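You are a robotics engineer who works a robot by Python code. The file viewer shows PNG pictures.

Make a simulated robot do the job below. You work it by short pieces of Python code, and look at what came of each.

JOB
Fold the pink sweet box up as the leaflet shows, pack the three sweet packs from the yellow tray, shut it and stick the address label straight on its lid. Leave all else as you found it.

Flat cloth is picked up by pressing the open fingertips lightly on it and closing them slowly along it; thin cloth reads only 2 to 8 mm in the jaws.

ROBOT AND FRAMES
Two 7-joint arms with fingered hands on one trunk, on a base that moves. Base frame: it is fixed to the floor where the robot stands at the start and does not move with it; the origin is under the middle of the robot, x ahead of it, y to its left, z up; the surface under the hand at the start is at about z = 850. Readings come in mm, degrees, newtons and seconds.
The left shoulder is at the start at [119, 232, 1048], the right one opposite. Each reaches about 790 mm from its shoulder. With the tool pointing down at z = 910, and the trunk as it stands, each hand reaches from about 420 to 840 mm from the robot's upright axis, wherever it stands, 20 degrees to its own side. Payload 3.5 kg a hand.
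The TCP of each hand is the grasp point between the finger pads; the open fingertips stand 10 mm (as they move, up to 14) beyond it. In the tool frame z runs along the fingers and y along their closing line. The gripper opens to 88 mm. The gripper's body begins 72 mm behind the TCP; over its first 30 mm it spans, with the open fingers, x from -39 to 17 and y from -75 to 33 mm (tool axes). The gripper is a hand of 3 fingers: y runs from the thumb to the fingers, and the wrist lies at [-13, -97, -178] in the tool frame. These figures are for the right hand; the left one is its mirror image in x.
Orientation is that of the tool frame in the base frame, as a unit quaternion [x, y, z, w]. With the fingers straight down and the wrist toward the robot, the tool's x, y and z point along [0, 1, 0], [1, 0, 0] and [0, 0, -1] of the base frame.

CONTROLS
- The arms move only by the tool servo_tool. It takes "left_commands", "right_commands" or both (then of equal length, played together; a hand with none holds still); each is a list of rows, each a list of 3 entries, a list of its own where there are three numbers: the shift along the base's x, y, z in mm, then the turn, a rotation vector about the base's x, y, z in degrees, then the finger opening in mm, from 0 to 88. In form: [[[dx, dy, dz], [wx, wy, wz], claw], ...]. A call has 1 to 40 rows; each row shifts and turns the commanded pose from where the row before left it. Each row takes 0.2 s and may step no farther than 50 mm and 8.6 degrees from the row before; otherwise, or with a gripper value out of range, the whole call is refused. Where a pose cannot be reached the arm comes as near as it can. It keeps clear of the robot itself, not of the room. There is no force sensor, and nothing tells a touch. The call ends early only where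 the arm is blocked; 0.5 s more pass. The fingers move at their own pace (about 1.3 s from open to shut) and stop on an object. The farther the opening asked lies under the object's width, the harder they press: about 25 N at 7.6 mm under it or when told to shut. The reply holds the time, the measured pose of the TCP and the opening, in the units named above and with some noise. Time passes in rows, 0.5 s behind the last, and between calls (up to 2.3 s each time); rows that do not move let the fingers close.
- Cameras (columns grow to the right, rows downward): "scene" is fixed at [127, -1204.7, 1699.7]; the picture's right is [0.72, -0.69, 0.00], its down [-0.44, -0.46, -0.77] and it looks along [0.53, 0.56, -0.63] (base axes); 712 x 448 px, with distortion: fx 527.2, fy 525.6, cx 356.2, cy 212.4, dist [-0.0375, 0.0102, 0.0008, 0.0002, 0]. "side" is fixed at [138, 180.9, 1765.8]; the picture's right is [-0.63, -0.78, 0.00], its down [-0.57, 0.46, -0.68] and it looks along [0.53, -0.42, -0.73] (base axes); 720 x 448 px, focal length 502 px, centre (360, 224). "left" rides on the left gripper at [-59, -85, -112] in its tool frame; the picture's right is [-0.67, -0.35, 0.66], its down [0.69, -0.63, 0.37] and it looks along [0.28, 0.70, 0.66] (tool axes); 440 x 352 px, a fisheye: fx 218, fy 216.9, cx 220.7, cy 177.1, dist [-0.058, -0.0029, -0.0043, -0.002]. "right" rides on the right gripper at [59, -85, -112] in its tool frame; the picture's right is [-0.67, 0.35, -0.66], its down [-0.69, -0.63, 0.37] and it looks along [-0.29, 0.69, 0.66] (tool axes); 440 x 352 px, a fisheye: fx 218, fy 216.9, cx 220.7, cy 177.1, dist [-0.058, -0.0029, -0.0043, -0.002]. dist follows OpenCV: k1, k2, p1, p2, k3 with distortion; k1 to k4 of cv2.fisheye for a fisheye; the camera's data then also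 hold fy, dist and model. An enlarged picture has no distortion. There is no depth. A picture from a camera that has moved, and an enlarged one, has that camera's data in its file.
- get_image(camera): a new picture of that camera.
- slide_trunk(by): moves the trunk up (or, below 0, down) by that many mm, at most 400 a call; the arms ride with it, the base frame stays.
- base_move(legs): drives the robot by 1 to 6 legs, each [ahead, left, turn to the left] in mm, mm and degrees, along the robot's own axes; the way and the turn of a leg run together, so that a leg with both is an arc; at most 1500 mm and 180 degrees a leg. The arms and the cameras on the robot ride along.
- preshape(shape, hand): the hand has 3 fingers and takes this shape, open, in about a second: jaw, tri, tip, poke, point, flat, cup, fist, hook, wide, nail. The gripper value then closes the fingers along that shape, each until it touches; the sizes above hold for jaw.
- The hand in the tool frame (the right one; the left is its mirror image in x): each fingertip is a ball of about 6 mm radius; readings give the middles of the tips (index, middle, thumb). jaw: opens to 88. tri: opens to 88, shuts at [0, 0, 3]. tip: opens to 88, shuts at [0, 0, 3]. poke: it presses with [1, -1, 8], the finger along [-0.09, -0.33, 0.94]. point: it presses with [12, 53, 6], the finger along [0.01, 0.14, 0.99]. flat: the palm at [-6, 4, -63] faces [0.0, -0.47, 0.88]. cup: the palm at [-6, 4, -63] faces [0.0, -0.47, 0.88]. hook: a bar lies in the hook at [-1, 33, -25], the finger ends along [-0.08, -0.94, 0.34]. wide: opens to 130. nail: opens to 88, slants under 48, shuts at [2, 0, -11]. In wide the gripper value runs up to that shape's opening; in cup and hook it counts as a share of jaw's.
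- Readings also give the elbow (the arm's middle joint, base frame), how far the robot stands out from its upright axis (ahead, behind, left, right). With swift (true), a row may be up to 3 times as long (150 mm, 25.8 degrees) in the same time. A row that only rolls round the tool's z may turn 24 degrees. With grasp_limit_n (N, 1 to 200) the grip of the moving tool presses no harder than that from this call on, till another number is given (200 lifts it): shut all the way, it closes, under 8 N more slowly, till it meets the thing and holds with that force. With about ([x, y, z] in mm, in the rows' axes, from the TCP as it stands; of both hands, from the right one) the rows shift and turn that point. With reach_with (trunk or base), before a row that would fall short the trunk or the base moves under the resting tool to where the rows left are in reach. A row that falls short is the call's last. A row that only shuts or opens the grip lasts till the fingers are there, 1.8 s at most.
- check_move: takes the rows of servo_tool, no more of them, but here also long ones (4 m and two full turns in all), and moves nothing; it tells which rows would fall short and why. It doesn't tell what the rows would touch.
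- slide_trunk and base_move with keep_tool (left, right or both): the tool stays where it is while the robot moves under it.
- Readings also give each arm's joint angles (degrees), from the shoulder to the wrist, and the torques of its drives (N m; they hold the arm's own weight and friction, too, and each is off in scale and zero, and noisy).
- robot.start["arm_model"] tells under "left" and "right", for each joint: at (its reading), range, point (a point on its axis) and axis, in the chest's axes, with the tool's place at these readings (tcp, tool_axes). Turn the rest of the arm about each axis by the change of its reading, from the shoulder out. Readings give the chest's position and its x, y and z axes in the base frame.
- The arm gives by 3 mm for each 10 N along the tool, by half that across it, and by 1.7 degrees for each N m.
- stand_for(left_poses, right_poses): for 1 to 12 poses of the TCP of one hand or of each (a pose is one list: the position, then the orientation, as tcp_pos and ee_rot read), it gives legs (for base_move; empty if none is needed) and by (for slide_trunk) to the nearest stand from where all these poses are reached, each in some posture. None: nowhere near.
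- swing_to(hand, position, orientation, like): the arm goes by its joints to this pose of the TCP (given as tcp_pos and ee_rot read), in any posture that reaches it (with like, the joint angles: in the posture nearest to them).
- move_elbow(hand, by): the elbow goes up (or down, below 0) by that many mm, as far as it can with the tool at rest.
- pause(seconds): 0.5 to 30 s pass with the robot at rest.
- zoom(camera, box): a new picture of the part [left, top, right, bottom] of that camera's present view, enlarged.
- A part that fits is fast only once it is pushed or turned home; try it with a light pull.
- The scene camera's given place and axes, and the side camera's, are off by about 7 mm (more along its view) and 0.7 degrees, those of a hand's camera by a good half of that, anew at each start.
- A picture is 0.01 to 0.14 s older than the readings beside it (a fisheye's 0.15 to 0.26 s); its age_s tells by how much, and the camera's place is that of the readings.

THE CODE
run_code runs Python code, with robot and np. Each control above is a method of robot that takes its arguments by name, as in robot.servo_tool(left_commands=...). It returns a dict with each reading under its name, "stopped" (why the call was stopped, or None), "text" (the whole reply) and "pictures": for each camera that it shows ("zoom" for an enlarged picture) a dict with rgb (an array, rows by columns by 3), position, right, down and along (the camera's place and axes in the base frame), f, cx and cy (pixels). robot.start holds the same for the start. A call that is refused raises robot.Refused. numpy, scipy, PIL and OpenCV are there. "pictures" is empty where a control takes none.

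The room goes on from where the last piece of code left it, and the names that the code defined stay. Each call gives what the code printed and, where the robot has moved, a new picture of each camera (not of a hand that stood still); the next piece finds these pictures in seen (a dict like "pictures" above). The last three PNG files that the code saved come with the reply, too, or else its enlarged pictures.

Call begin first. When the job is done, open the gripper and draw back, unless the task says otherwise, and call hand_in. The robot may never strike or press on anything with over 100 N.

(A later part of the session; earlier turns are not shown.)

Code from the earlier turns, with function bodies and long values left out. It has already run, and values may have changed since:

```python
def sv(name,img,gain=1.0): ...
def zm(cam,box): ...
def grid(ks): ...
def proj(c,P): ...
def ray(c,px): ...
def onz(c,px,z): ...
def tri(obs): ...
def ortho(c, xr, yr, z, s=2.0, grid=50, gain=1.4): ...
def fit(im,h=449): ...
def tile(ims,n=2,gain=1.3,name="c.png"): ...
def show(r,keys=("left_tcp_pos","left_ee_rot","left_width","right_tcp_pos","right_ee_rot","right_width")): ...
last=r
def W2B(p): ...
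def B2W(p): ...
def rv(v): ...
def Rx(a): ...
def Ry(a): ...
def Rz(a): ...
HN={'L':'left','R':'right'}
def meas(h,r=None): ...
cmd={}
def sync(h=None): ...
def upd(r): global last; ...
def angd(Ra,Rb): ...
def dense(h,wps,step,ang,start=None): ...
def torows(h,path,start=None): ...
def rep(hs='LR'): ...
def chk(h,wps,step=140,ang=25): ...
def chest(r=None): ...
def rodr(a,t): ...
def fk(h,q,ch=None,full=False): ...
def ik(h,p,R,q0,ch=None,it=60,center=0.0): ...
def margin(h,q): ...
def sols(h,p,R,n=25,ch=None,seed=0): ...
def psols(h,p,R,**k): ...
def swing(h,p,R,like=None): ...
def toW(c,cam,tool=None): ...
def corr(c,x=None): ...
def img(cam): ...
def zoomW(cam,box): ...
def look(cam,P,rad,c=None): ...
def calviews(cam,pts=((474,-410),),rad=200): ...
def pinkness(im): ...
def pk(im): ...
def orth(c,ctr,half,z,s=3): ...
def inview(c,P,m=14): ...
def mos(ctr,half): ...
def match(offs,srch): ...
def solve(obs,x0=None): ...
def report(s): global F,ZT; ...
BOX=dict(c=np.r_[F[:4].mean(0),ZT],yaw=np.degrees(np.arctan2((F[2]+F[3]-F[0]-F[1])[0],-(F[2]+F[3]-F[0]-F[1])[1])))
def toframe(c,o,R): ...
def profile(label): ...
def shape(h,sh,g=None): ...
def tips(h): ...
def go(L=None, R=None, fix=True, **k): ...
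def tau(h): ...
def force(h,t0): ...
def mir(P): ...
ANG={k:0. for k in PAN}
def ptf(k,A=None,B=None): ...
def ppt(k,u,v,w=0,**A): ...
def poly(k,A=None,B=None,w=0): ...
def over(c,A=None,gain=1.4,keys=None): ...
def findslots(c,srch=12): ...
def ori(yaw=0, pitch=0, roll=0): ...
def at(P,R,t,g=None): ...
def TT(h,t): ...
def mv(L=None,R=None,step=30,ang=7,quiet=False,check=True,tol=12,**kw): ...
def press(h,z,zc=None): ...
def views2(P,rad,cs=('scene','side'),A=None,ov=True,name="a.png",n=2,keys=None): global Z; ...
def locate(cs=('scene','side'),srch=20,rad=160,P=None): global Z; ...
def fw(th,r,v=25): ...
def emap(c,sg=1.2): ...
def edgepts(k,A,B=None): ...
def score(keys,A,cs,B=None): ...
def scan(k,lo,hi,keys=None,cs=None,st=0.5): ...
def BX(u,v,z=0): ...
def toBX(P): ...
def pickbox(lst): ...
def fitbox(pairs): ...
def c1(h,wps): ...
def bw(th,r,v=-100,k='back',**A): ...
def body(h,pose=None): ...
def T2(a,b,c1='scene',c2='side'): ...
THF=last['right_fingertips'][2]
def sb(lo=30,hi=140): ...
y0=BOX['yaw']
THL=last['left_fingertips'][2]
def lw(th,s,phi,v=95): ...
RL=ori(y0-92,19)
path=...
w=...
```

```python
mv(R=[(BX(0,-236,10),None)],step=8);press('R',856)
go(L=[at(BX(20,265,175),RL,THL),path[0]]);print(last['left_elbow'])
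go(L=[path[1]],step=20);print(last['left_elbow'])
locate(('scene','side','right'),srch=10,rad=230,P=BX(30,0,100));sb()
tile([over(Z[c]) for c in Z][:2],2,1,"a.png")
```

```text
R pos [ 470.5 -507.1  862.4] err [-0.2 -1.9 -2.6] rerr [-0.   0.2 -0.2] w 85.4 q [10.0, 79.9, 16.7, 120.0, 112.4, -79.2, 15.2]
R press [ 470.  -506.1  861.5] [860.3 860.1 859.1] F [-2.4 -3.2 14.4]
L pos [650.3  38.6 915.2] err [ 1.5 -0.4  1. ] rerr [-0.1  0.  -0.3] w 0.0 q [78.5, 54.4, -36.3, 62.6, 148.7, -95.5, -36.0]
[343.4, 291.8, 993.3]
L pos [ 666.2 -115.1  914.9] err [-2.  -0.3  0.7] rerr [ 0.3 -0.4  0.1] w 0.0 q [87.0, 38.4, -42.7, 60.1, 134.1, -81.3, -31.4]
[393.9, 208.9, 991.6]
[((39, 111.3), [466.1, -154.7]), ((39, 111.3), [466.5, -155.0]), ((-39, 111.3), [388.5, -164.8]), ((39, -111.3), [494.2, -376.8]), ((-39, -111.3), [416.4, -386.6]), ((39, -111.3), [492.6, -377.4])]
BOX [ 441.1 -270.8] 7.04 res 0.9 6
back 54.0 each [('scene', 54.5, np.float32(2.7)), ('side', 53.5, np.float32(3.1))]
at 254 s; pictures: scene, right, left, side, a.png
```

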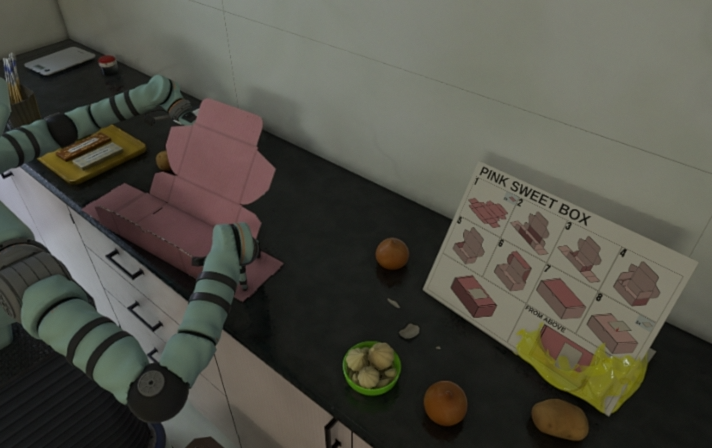

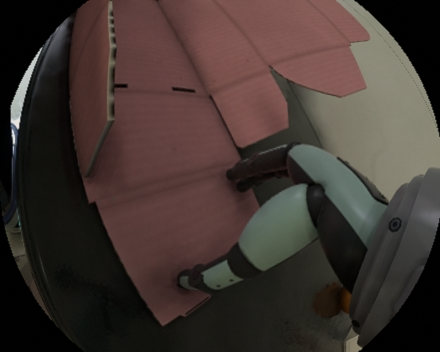

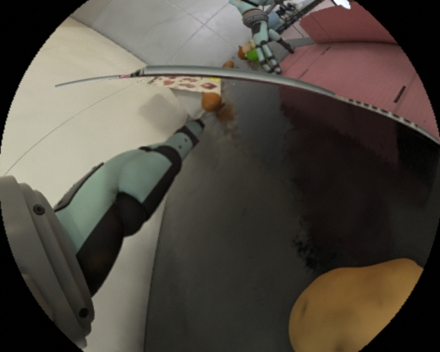

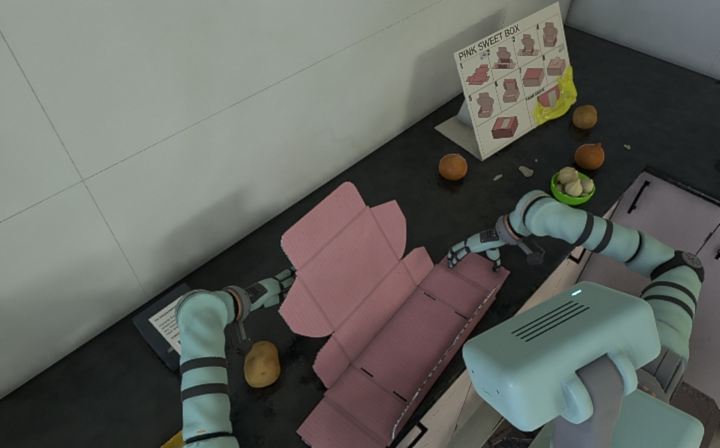

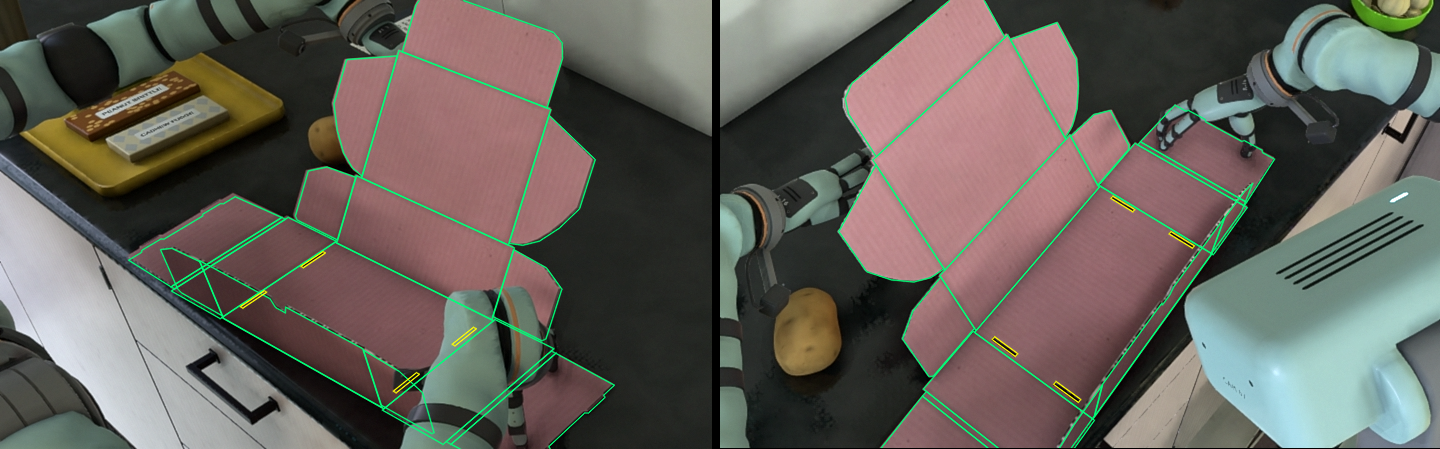

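```python
from scipy.optimize import minimize
def scan2(k1,r1,k2,r2,keys,cs=None,st=1.5):
    cs=cs or list(Z.values());best=(-1,)
    for a in np.arange(*r1,st):
        for b in np.arange(*r2,st):
            s=score(keys,{**ANG,k1:a,k2:b},cs)
            if s>best[0]: best=(s,a,b)
    r=minimize(lambda x:-score(keys,{**ANG,k1:x[0],k2:x[1]},cs),best[1:],method='Nelder-Mead',options=dict(xatol=0.1,fatol=0.01,initial_simplex=np.array(best[1:])+np.array([[0,0],[1,0],[0,1]])))
    ANG[k1],ANG[k2]=map(float,r.x);print(k1,round(r.x[0],1),k2,round(r.x[1],1),"score",round(-r.fun,1))
LK=['back','lid','flL','flR','tuck','eBL','eBR']
def lp(t): return at(lw(t,100,min(24,max(0,(t-54)*0.6))),RL,THL)
mv(L=[lp(t) for t in (54,62,70,78,86,94,102,110)],step=10)
print(last['left_elbow'],last['left_fingertips'])
locate(('scene','side','right'),srch=10,rad=230,P=BX(0,0,100))
scan2('back',(90,125),'lid',(0,40),LK,[Z['scene'],Z['side']])
tile([over(Z[c]) for c in Z],2,1,"a.png")
```

```text
L pos [ 438.6 -144.5  953. ] err [-3.6 -1.4  1.2] rerr [0.4 0.2 0.3] w 0.0 q [79.8, 60.3, -44.9, 124.8, 112.9, -59.1, 10.6]
[327.7, 308.8, 1011.5] [[-8.8, 79.8, -19.7], [8.8, 88.9, -16.5], [-32.9, 48.2, -40.4]]
[((39, 111.3), [466.7, -154.2]), ((-39, 111.3), [387.2, -165.3])]
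BOX [ 442.4 -270. ] 7.99 res 1.2 2
back 121.3 lid 6.2 score 33.3
at 263 s; pictures: scene, left, side, a.png
```

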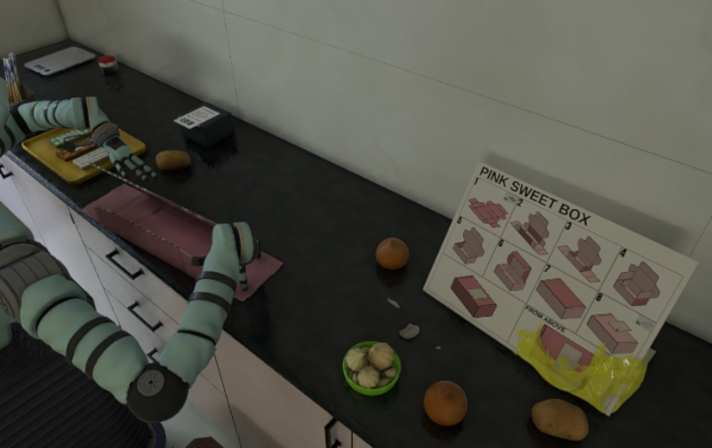

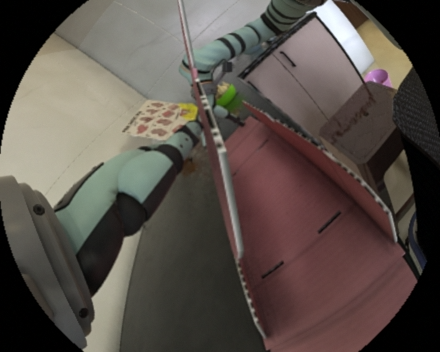

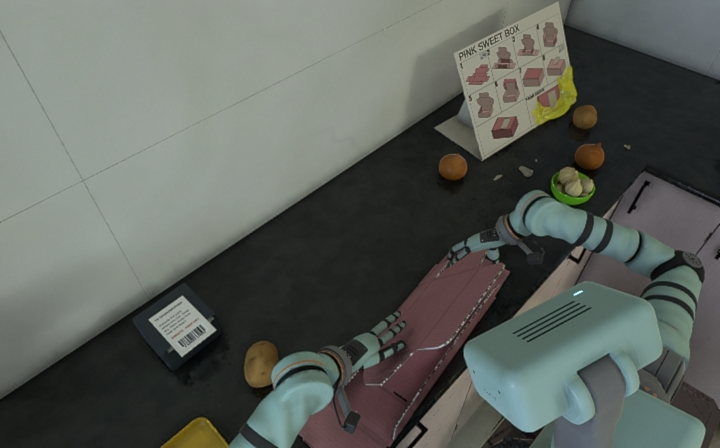

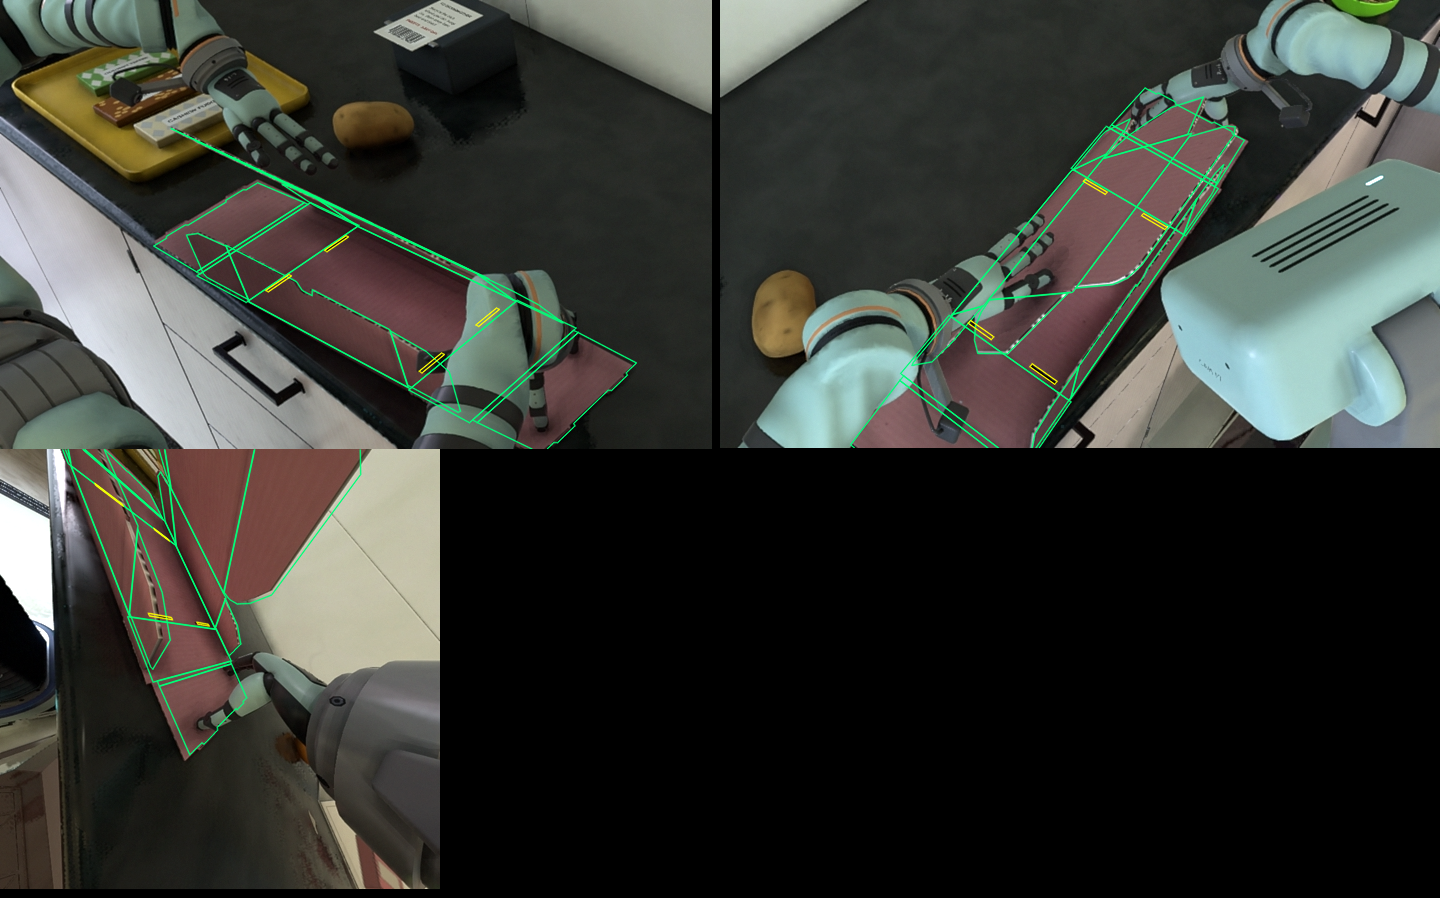

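```python
BOX['c']=np.array([441.1,-270.8,854]);BOX['yaw']=7.1
scan2('back',(110,130),'lid',(0,20),LK,[Z['scene'],Z['side']])
def lp(t,phi=6): return at(lw(t,100,phi),RL,THL)
print(toBX(tips('L')[2]),toBX(lw(ANG['back'],100,ANG['lid'])),toBX(cmd['L'][0]+cmd['L'][1]@THL))
mv(L=[lp(125),lp(128.5)],step=5)
Z={c:look(c,BX(0,0,100),230) for c in('scene','side')}
scan2('back',(115,140),'lid',(0,20),LK)
mv(L=[lp(t,0) for t in (125,115,105,95,85,75)],step=12)
locate(('scene','side'),srch=8,rad=230,P=BX(30,0,100))
scan2('back',(75,100),'lid',(-8,15),LK)
tile([over(Z[c]) for c in Z],2,1,"a.png")
```

```text
back 120.1 lid 7.5 score 32.8
[-20.48366029  93.75510618 151.77557135] [-19.90824408  95.         150.02085241] [-16.2372976   95.00595813 149.28727142]
L pos [ 416.8 -146.3  938.8] err [-2.9 -0.4 -0.2] rerr [0.4 0.2 0.3] w 0.0 q [78.1, 60.9, -45.7, 129.6, 107.8, -57.1, 14.4]
back 126.2 lid 10.2 score 24.7
L pos [ 583.6 -127.2  970.3] err [-1.5 -1.9 -0.6] rerr [0.4 0.3 0.1] w 0.0 q [85.8, 49.6, -43.2, 88.0, 131.0, -74.5, -12.9]
[((39, 111.3), [465.9, -154.2]), ((39, 111.3), [465.6, -154.9]), ((-39, 111.3), [387.3, -165.0]), ((39, -111.3), [494.3, -377.0]), ((-39, -111.3), [415.9, -387.1])]
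BOX [ 440.9 -270.7] 7.33 res 1.1 5
back 102.1 lid 0.3 score 26.0
at 274 s; pictures: scene, left, side, a.png
```

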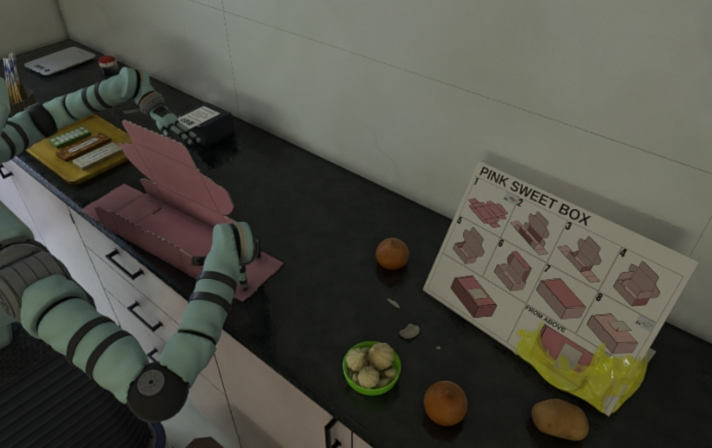

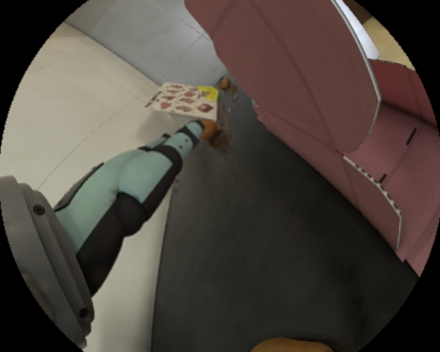

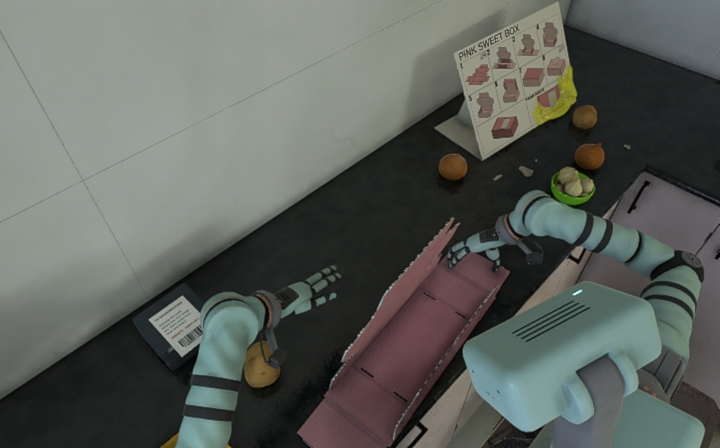

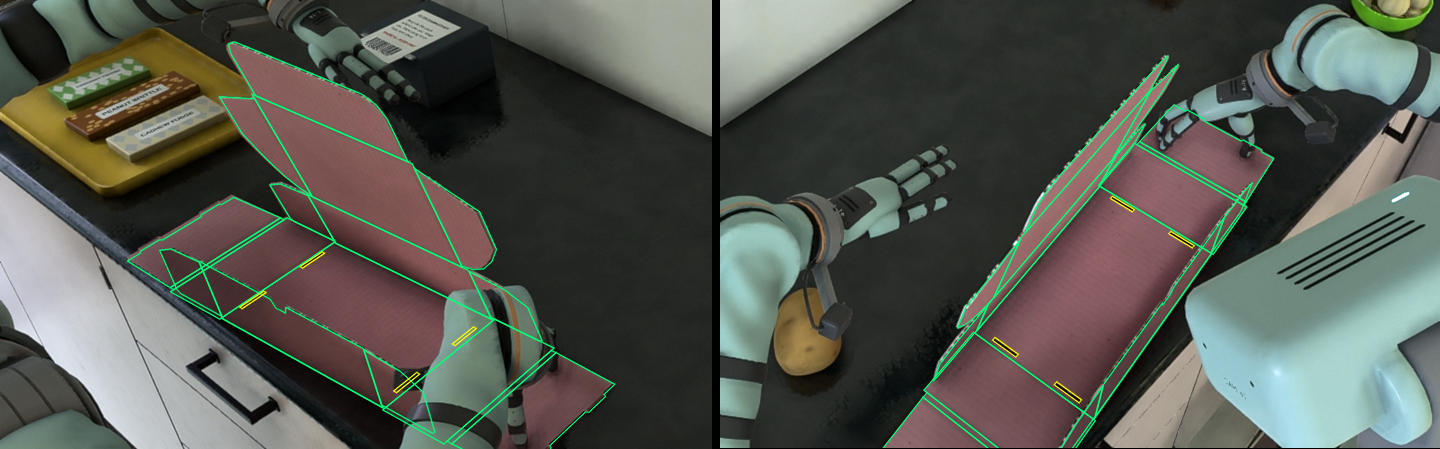

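```python
MFL=last['left_fingertips'][1]
RL2=ori(y0-80,19)
def lin(th,s=100,v=60): return at(ppt('lid',152+s,v,8,back=th,lid=0),RL2,MFL)
mv(L=[at(lw(75,100,0,260),RL,THL),lin(112,100,215),lin(112)],step=25)
def backto(t):
    mv(L=[lin(a) for a in np.linspace(100,t,5)],step=12,quiet=True)
    mv(L=[lin(a) for a in np.linspace(t,110,5)],step=14,quiet=True)
    global Z
    upd(robot.pause(seconds=1))
    Z={c:look(c,BX(30,0,120),230) for c in('scene','side')}
    scan('back',70,110,LK)
ANG['lid']=0
backto(70)
tile([over(Z[c]) for c in Z],2,1,"a.png")
```

```text
L pos [ 398.8 -140.8  974.5] err [-2.7 -2.2  3.5] rerr [0.6 0.2 0.4] w 0.0 q [-22.9, 147.2, 53.9, 131.9, 143.4, -5.6, -18.0]
Traceback (most recent call last):
  File "code52", line 14, in <module>
    backto(70)
    ~~~~~~^^^^
  File "code52", line 7, in backto
    mv(L=[lin(a) for a in np.linspace(100,t,5)],step=12,quiet=True)
    ~~^^^^^^^^^^^^^^^^^^^^^^^^^^^^^^^^^^^^^^^^^^^^^^^^^^^^^^^^^^^^^
  File "code23", line 11, in mv
    if not t.startswith("every"): raise RuntimeError(t[:500])
                                  ^^^^^^^^^^^^^^^^^^^^^^^^^^^
RuntimeError: left hand would fall short: row 11, 12 (row 11: joint 2 at its end (1 is at the shoulder); short by 7.0 mm and 0.0 degrees; another posture of the arm reaches the last pose; with reach_with the robot looks for a place from which the rows are in reach)
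left fingertips at the last pose, as now bent (base frame): [[555.0, -134.0, 1025.0], [576.0, -135.0, 1023.0], [518.0, -109.0, 1031.0]]
at 281 s; pictures: scene, right, left, side
```

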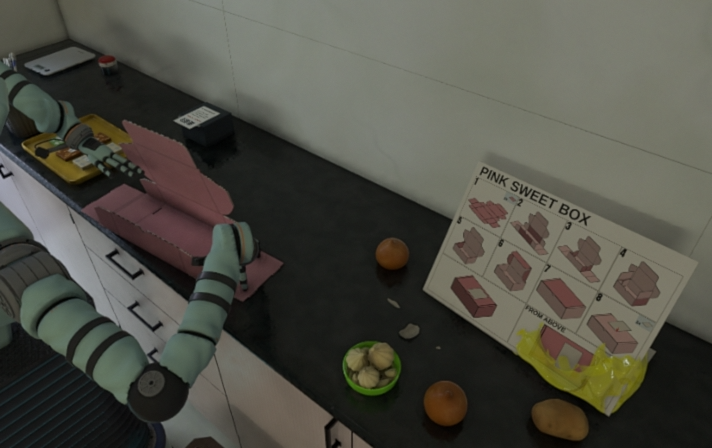

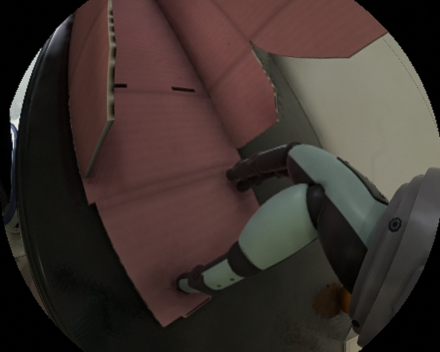

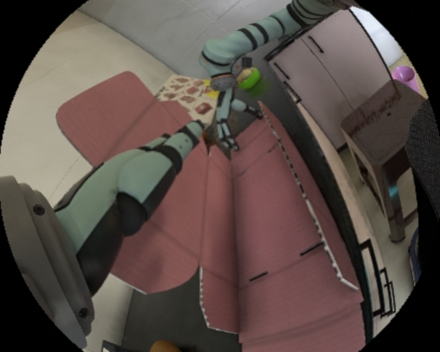

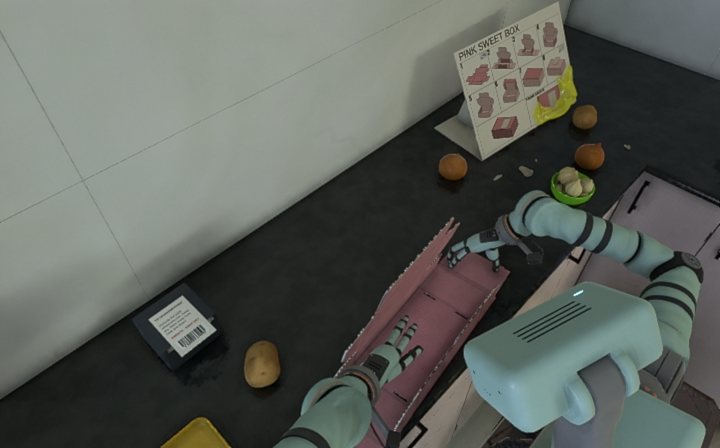

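```python
print(fk('L',last['left_joint angles'],None,True)[2].round(0))
psols('L',cmd['L'][0],cmd['L'][1])
sv("a.png",look('scene',(330,450,950),300)['rgb'],1.5)
```

```text
[[ 101.   20. 1031.]
 [  94.   87. 1035.]
 [ 135.  138. 1097.]
 [ 255.  238. 1242.]
 [ 307.  163. 1210.]
 [ 363.    4. 1113.]
 [ 377.  -39. 1082.]]
L [  63.   32.  -15.  137. -143.  108.  159.] marg 7.0 elbow [360. 183. 880.] wrist [ 369.    8. 1108.]
L [ 67.  44. -22. 137. 102. -91.  45.] marg 7.0 elbow [362. 230. 925.] wrist [ 369.    8. 1108.]
L [ 158.   66. -134.  138.  126.    5.  -10.] marg 6.0 elbow [ 279.  224. 1274.] wrist [ 369.    8. 1108.]
L [ 146.   72. -120.  139.   71.   -8.   49.] marg 5.0 elbow [ 294.  254. 1236.] wrist [ 369.    8. 1108.]
L [ 137.   75. -108.  139. -106.   16. -147.] marg 5.0 elbow [ 304.  269. 1209.] wrist [ 370.    8. 1108.]
L [ 110.   76.  -77.  139. -107.   34. -160.] marg 5.0 elbow [ 325.  290. 1137.] wrist [ 370.    8. 1108.]
at 283 s; pictures: a.png
```

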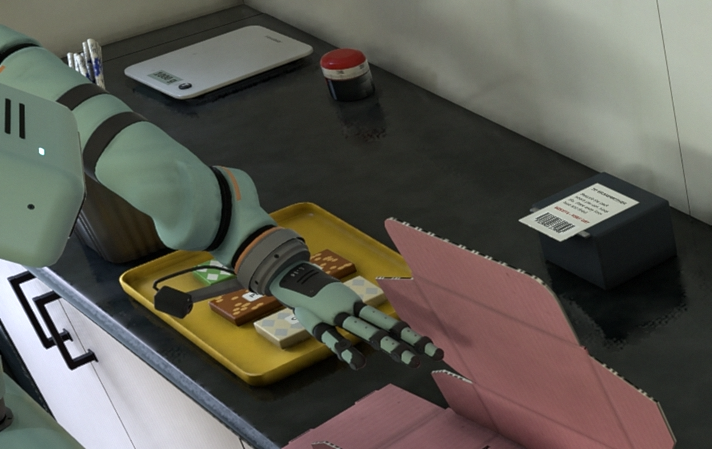

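```python
mv(R=[(cmd['R'][0]+[0,0,30],None),(BX(0,-260,130),None)],quiet=True)
upd(robot.base_move(legs=[[-70,0,0]]));upd(robot.slide_trunk(by=80));sync();print(chest()[0]);rep()
psols('L',(400,-60,1100),ori(-50,5))
psols('R',cmd['R'][0],cmd['R'][1])
```

```text
[ -39.69180443 -153.57187458 1132.3       ]
L pos [ 329.  -141.4 1051.8] err [0. 0. 0.] rerr [0. 0. 0.] w 0.0 q [-53.4, 146.9, 73.7, 124.0, 118.6, -15.2, 1.5]
R pos [ 403.6 -529.7 1062.4] err [0. 0. 0.] rerr [0. 0. 0.] w 79.9 q [31.1, 98.7, -6.6, 105.9, 132.8, -76.9, 7.6]
L [ 78.  59. -34. 119. 112. -95.  53.] marg 25.0 elbow [ 253.  272. 1132.] wrist [ 338.   34. 1269.]
L [  71.   49.  -22.  118. -139.  111.  166.] marg 6.0 elbow [ 268.  243. 1084.] wrist [ 338.   34. 1269.]
R [ 32.  82.   6. 105. 127. -98.  20.] marg 37.0 elbow [  95. -681. 1106.] wrist [ 335. -598. 1241.]
R [ 130.   10.  117.  107.  -41. -122.  -80.] marg 30.0 elbow [ 280. -319. 1286.] wrist [ 335. -598. 1241.]
R [ 90. 108. -75. 108. -78.  64. 142.] marg 30.0 elbow [  58. -673. 1233.] wrist [ 335. -598. 1241.]
R [130.  10. 117. 107.  55. 122.  16.] marg 30.0 elbow [ 280. -320. 1287.] wrist [ 335. -598. 1241.]
R [ 31.  93.  -2. 105. -98.  84. 143.] marg 29.0 elbow [  75. -686. 1154.] wrist [ 335. -598. 1241.]
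R [-18. 117.  28. 101. 146. -58. -10.] marg 18.0 elbow [  55. -659. 1258.] wrist [ 335. -598. 1241.]
R [ -2. 129.   2. 102. -42.  48. 127.] marg 18.0 elbow [  57. -626. 1310.] wrist [ 335. -598. 1241.]
at 290 s; pictures: scene, right, left, side
```

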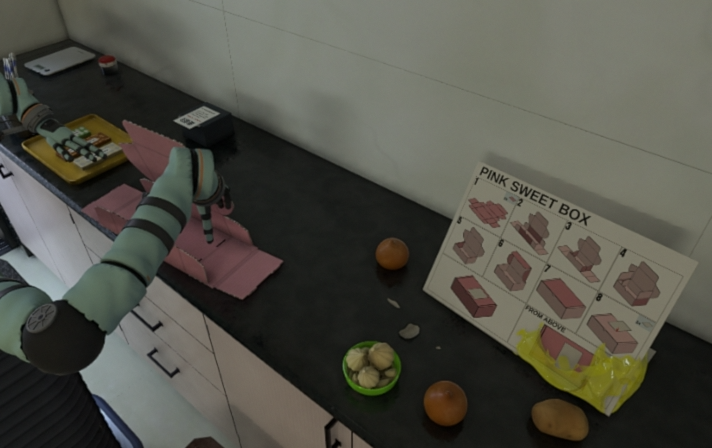

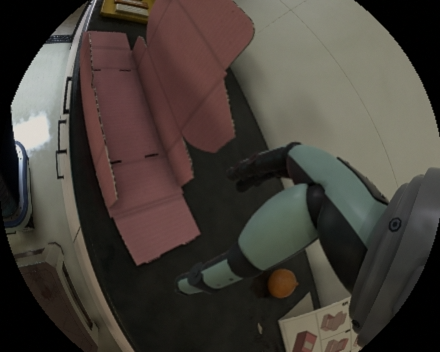

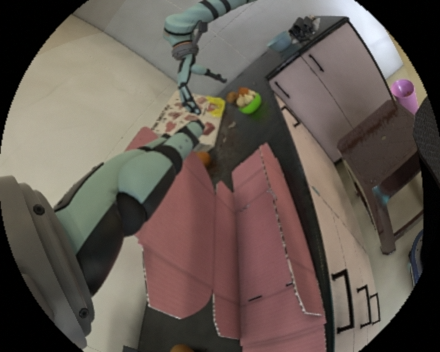

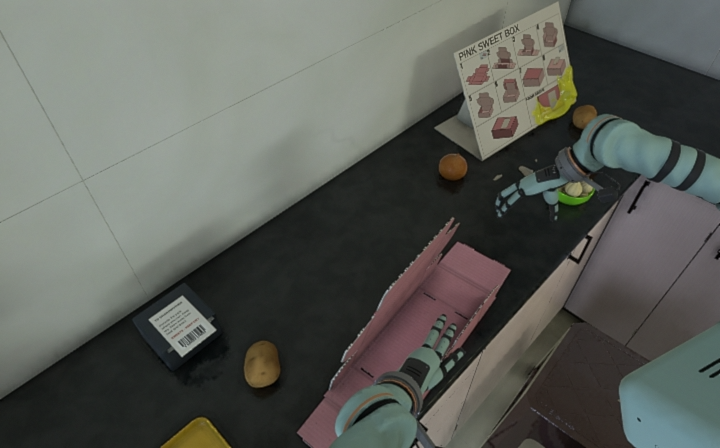

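```python
def prev(h,q1,tip=(0,50,0)):
    q0=np.array(last[HN[h]+'_joint angles'])
    for s in np.linspace(0,1,7):
        p,R,pts,_=fk(h,q0+(np.array(q1)-q0)*s,None,True);print((p+R@np.array(tip)).round(0),pts[3].round(0))
q,e=ik('L',np.array([380,-20,1130.]),ori(-50,5),[85,65,-45,115,115,-90,50]);print(q.round(0),e)
prev('L',q,(9,89,-16))
```

```text
[ 83.  74. -37. 121. 121. -86.  46.] 0.0005057981089800282
[ 358. -214. 1099.] [ 184.  253. 1286.]
[ 425.  -97. 1139.] [ 113.  293. 1313.]
[ 453.   11. 1183.] [  56.  333. 1292.]
[ 459.   76. 1197.] [  40.  365. 1241.]
[ 464.   73. 1184.] [  71.  376. 1188.]
[ 463.    9. 1167.] [ 137.  360. 1163.]
[ 443.  -81. 1154.] [ 209.  313. 1182.]
at 290 s; pictures: none, as the robot has not moved
```

```python
swing('L',(380,-20,1130),ori(-50,5),like=q)
go(R=[(BX(0,-245,130),ori(y0+30)),(BX(0,-236,45),None)])
mv(R=[(BX(0,-236,10),None)],step=8,quiet=True);press('R',857)
RL2=ori(y0-60,5)
go(L=[lin(114,100,150),lin(112)])
backto(70)
tile([over(Z[c]) for c in Z],2,1,"a.png")
```

```text
L pos [ 379.5  -21.1 1130.6] err [-0.5 -1.1  0.6] rerr [0.1 0.2 0.2] w 0.0 q [85.9, 75.6, -38.5, 121.5, 123.2, -85.8, 46.4]
R pos [ 472.5 -506.4  899. ] err [ 1.5 -1.6 -1. ] rerr [ 0.2 -0.1 -0. ] w 79.9 q [37.0, 74.5, -22.2, 97.5, 106.6, -69.9, 3.9]
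R press [ 471.9 -508.1  862.4] [861.  860.  860.4] F [-1.2 -1.9  9.4]
L pos [ 373.7 -146.6  991.1] err [ 0.2  0.5 -0.3] rerr [-0.  -0.1 -0. ] w 0.0 q [79.3, 49.9, -53.4, 125.2, 88.0, -82.3, 62.5]
back 82.5 each [('scene', 83.0, np.float32(2.7)), ('side', 82.5, np.float32(2.6))]
at 313 s; pictures: scene, right, left, side, a.png
```

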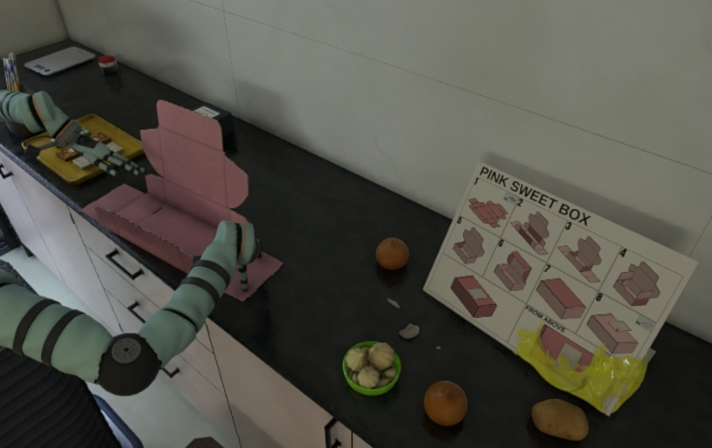

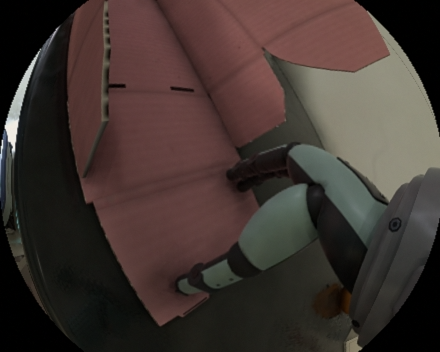

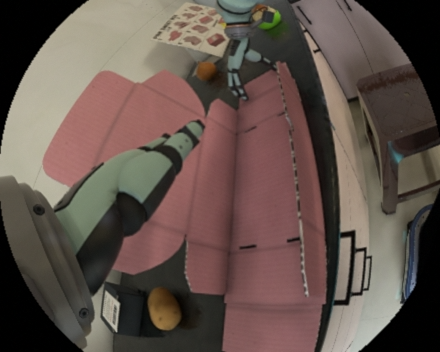

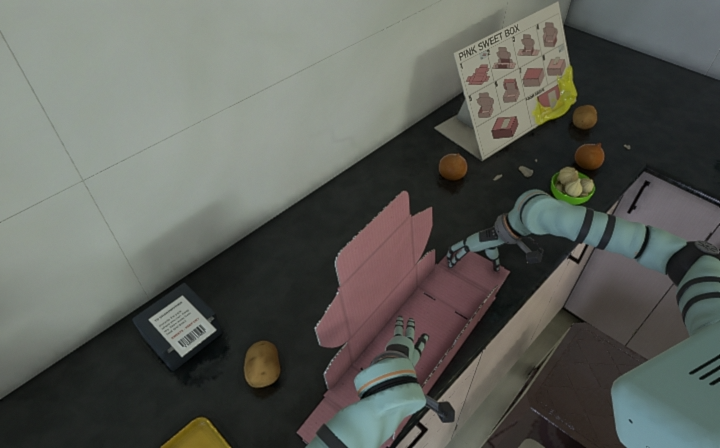

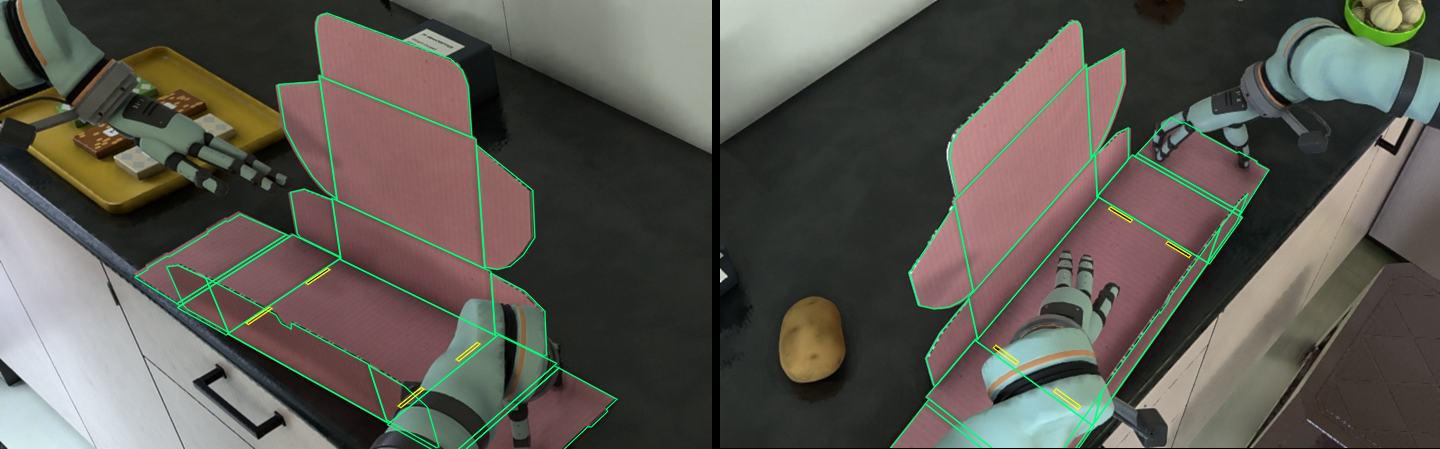

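```python
mv(R=[(cmd['R'][0]+[0,0,30],None),(BX(-40,-290,120),ori(y0+50))],L=[(cmd['L'][0]+[-20,90,20],ori(y0-70))],quiet=True)
shape('L','jaw',88);shape('R','point')
mv(R=[(cmd['R'][0]+[-50,-20,0],None)],L=[(cmd['L'][0]+[-30,0,0],None)],quiet=True)
upd(robot.base_move(legs=[[60,0,0]]));sync();print(chest()[0])
locate(('scene','side'),srch=8,rad=230,P=BX(30,0,100));scan('back',70,110,LK);scan('front',75,105,['front','eFR','eFL'])
y0=BOX['yaw']
go(L=[(BX(-5,40,130),ori(y0-75)),(BX(-5,30,20),None)])
press('L',856.5);print(body('L'),last['left_elbow'])
PT=last['right_fingertips'][0]
def ear(k,a,R,t,r=58,h=28,w=-7.5):
    s=1 if k[2]=='L' else -1;f=1 if k[1]=='B' else -1
    return at(ppt(k,f*(74+h),s*(115+r),w,**{k:a}),R,t)
Re=ori(y0+80,10)
c1('R',[at(BX(-100,-175,100),Re,PT)]+[ear('eFR',a,Re,PT) for a in (-15,20,50,80,110,130)])
c1('R',[at(BX(100,-230,50),Re,PT)]+[ear('eBR',a,Re,PT) for a in (-15,20,50,80,110,130)])
```

```text
L jaw 83.0 [[-4.9, 49.3, 1.4], [9.3, 50.5, 3.0], [0.1, -50.1, 1.3]]
R point 0.4 [[11.5, 53.4, -0.5], [-8.6, -6.0, -47.6], [15.6, 26.0, -23.5]]
[  28.356519   -154.14255684 1122.9       ]
[((39, 111.3), [465.9, -154.3]), ((-39, 111.3), [387.7, -165.0]), ((39, -111.3), [494.5, -376.7]), ((-39, -111.3), [416.1, -386.5])]
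BOX [ 441.1 -270.6] 7.34 res 1.0 4
back 82.5 each [('scene', 83.0, np.float32(2.6)), ('side', 82.5, np.float32(2.5))]
front 89.0 each [('scene', 89.0, np.float32(2.9)), ('side', 80.0, np.float32(2.1))]
L pos [ 431.  -241.7  875.6] err [-1.3 -0.2  0.6] rerr [ 0.  -0.1 -0.3] w 83.0 q [73.5, 28.8, -64.4, 105.1, 78.1, -73.3, 41.2]
L press [ 430.3 -243.2  860.5] [859.8 859.1 858.4] F [ 1.9  1.2 10.5]
{'cam': ([-93.0, 104.0, 122.0], 25), 'flange': ([-7.0, 86.0, 123.0], 44), 'wrist': ([-18.0, 127.0, 179.0], 48)} [335.9, 175.2, 1018.2]
R every row is in reach
R every row is in reach
at 329 s; pictures: scene, right, left, side, 528_zoom.png, 530_zoom.png
```

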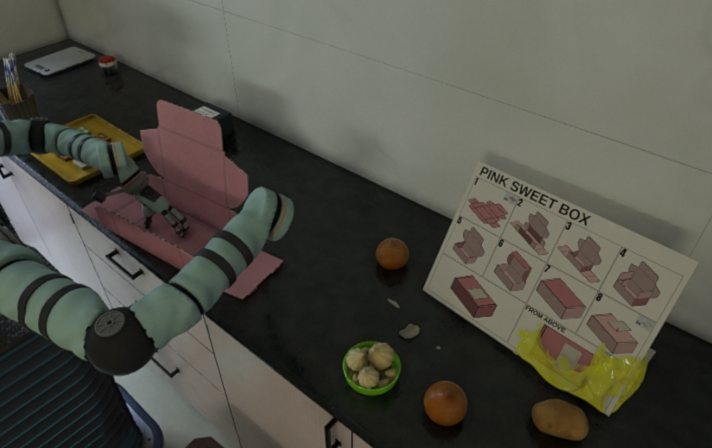

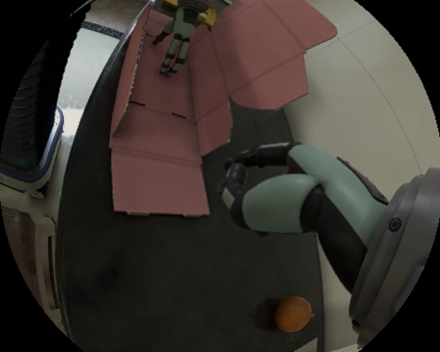

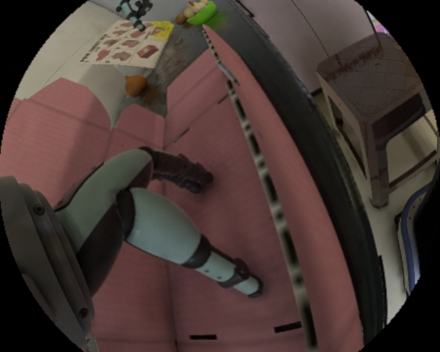

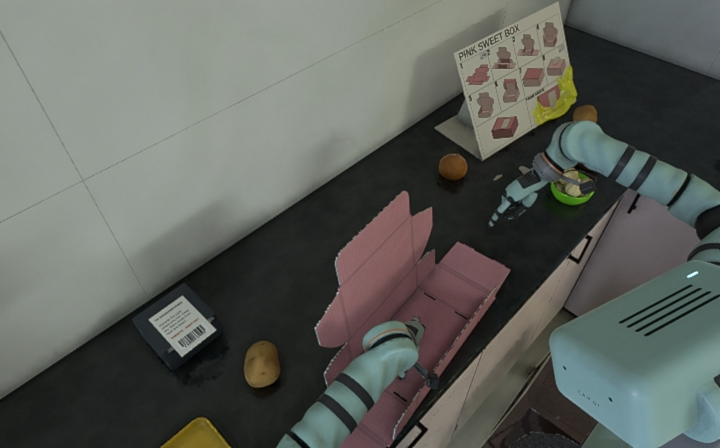

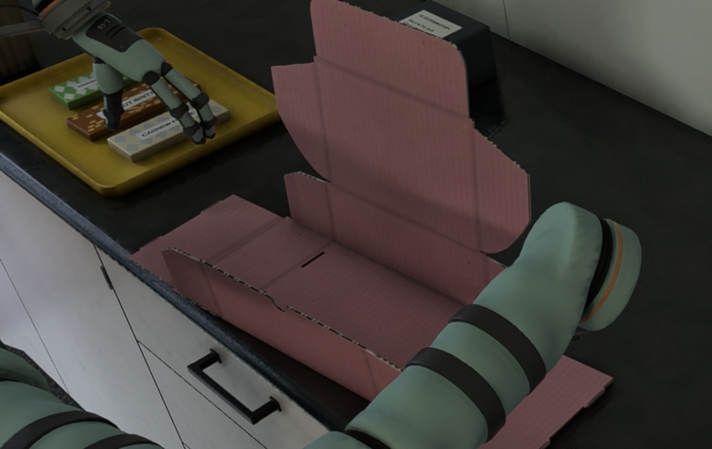

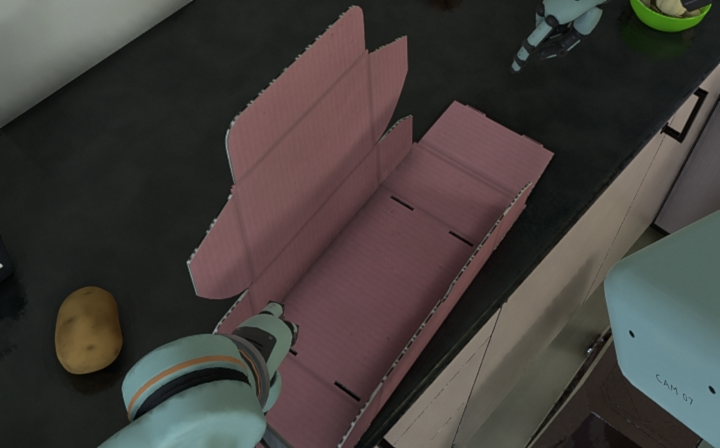

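```python
def eFR(a,r=58): return ear('eFR',a,ori(y0+np.interp(a,[0,90],[65,88]),10),PT,r)
print([toBX(eFR(a)[0]+eFR(a)[1]@PT).round(0).tolist() for a in (-18,0,45,90,120)])
go(R=[at(BX(-102,-190,110),ori(y0+65,10),PT),eFR(-18)]);print(last['right_elbow'])
mv(R=[eFR(a) for a in (0,15,30,45,60,75,90,105,120)],step=8)
Z={c:look(c,BX(-20,-120,40),110) for c in('scene','side','left')}
scan('eFR',80,140);a=[over(Z[c],keys=['eFR','front']) for c in ('side','left')]
mv(R=[eFR(a) for a in (105,90,75,60,45)],step=10)
Z={c:look(c,BX(-20,-120,40),110) for c in('scene','side','left')}
scan('eFR',50,120);a+=[over(Z[c],keys=['eFR','front']) for c in ('side','left')]
tile(a,2,1,"a.png")
```

```text
[[-100.0, -168.0, 26.0], [-82.0, -173.0, 26.0], [-39.0, -161.0, 27.0], [-16.0, -122.0, 28.0], [-21.0, -92.0, 27.0]]
R pos [ 361.8 -502.7  868.5] err [ 3.   0.6 -2.8] rerr [-0.1 -0.   0.3] w 0.4 q [-5.8, 70.2, 10.7, 112.9, 134.7, -80.7, -40.9]
[122.9, -668.3, 1024.2]
R pos [ 449.2 -415.2  868.5] err [ 0.3  1.  -4.2] rerr [-0.2  0.1  0.5] w 0.4 q [34.9, 60.5, -19.8, 95.4, 139.4, -98.9, -40.3]
eFR 121.5 each [('scene', 121.0, np.float32(1.8)), ('side', 122.5, np.float32(2.6)), ('left', 121.5, np.float32(1.6))]
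R pos [ 431.4 -486.6  867.3] err [ 2.4  2.4 -5.1] rerr [ 0.1 -0.3  0.2] w 0.4 q [21.3, 67.9, -9.2, 96.4, 140.5, -92.7, -44.0]
eFR 78.5 each [('scene', 80.0, np.float32(2.5)), ('side', 78.0, np.float32(2.2)), ('left', 78.0, np.float32(1.3))]
at 340 s; pictures: scene, right, side, a.png
```

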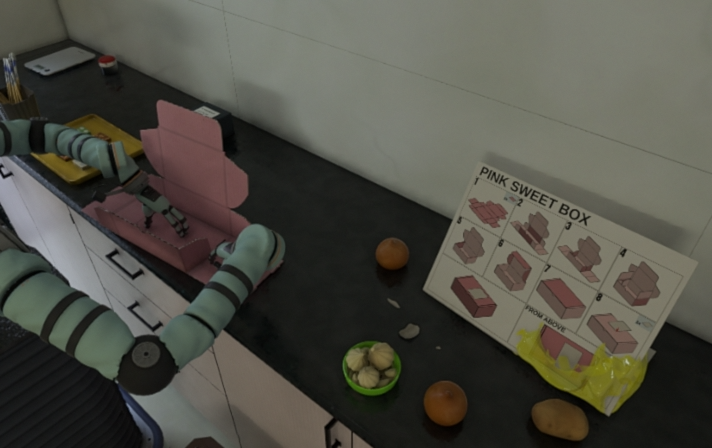

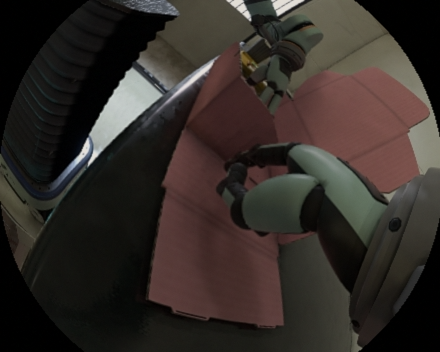

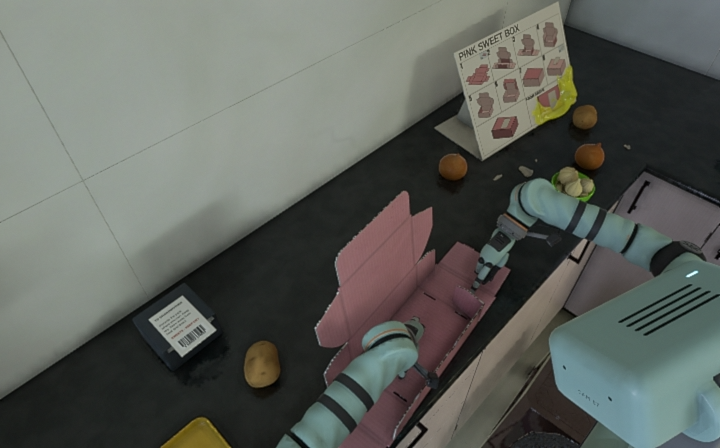

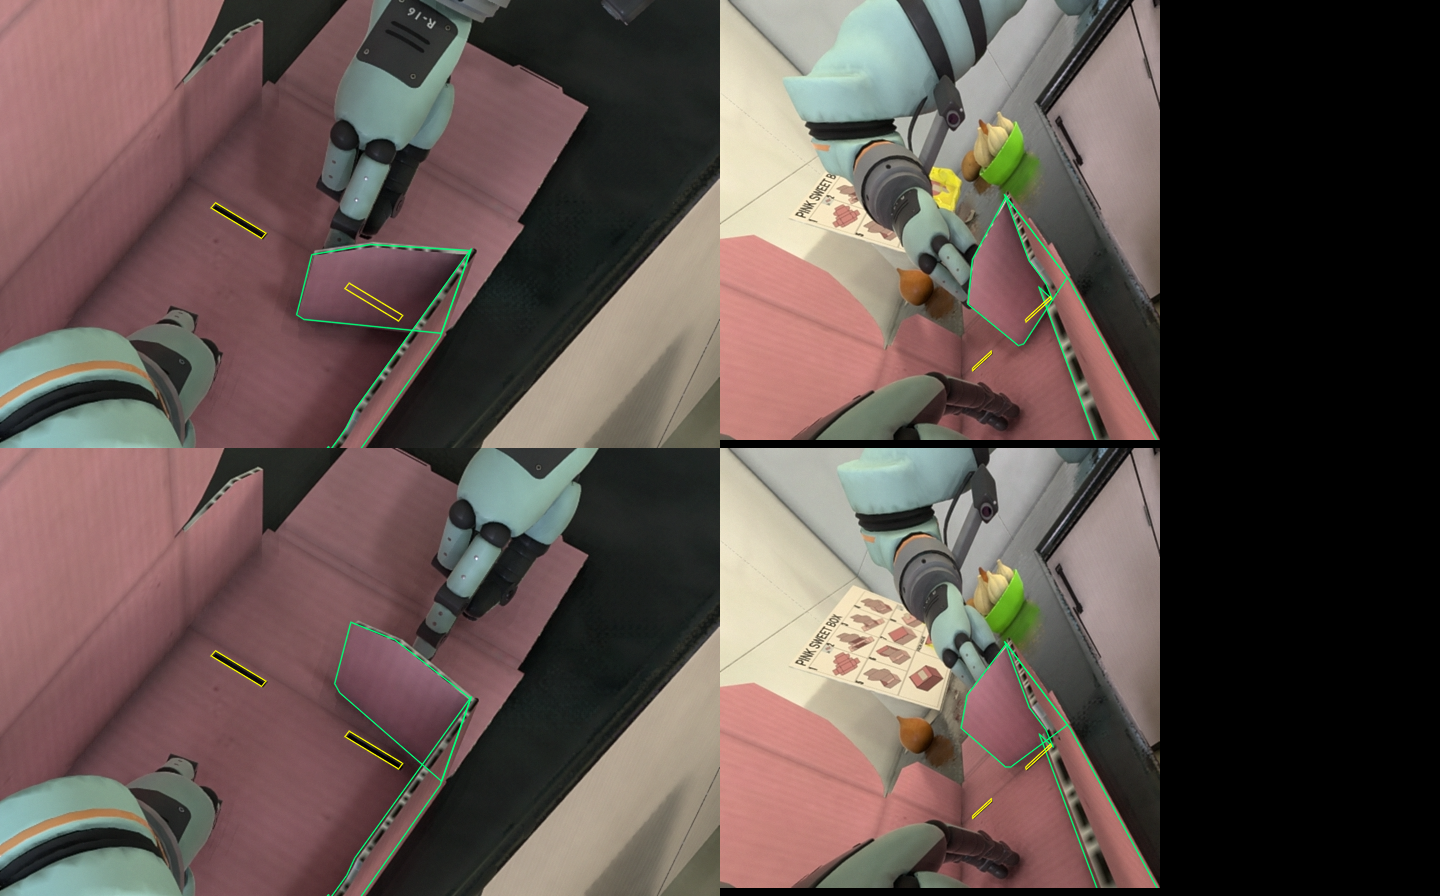

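```python
def mva(L=None,R=None,**k):
    for h,w in(('L',L),('R',R)):
        if w is not None: sync(h)
    return mv(L=L,R=R,**k)
def earlook(k,lo,hi,cs=('scene','side','left')):
    global Z
    s=1 if k[2]=='L' else -1
    Z={c:look(c,BX(0,120*s,40),110) for c in cs};scan(k,lo,hi)
mva(R=[eFR(a) for a in (60,75,90,105,118,130)],step=8,quiet=True)
mv(R=[eFR(a) for a in (115,100,85,70,55,45)],step=10,quiet=True)
earlook('eFR',60,120)
def eBR(a,r=58): return ear('eBR',a,ori(y0+np.interp(a,[0,90],[88,82]),10),PT,r)
mva(R=[at(BX(-10,-215,45),ori(y0+80,10),PT),at(BX(105,-215,45),ori(y0+85,10),PT),eBR(-20)],step=20);print(last['right_elbow'])
mva(R=[eBR(a) for a in (0,15,30,45,60,75,90,105,118,128)],step=8)
earlook('eBR',100,150);a=[over(Z[c],keys=['eFR','front','eBR','back']) for c in ('side','left')]
mv(R=[eBR(a) for a in (115,100,85,70,55,45)],step=10,quiet=True)
earlook('eBR',60,120);scan('eFR',60,120);a+=[over(Z[c],keys=['eFR','front','eBR','back']) for c in ('side','left')]
tile(a,2,1,"a.png")
```

```text
eFR 85.0 each [('scene', 88.0, np.float32(2.2)), ('side', 84.0, np.float32(2.4)), ('left', 67.0, np.float32(1.2))]
R pos [ 583.3 -473.2  868.3] err [1.1 0.9 0.3] rerr [ 0.3 -0.2 -0. ] w 0.4 q [64.5, 46.5, -27.3, 37.9, 143.8, -121.3, -55.5]
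[380.8, -511.5, 1042.7]
R pos [ 487.6 -404.7  878.5] err [-2.7 -0.5  0.4] rerr [-0.1 -0.1  0.1] w 0.4 q [40.4, 57.5, -21.2, 90.5, 135.0, -96.2, -36.3]
eBR 125.5 each [('scene', 122.0, np.float32(1.2)), ('side', 126.0, np.float32(1.4)), ('left', 126.0, np.float32(1.4))]
eBR 90.5 each [('scene', 88.5, np.float32(2.5)), ('side', 91.5, np.float32(2.1)), ('left', 77.0, np.float32(1.2))]
eFR 85.0 each [('scene', 88.5, np.float32(2.4)), ('side', 85.0, np.float32(2.2)), ('left', 80.0, np.float32(1.1))]
at 359 s; pictures: scene, right, side, a.png
```

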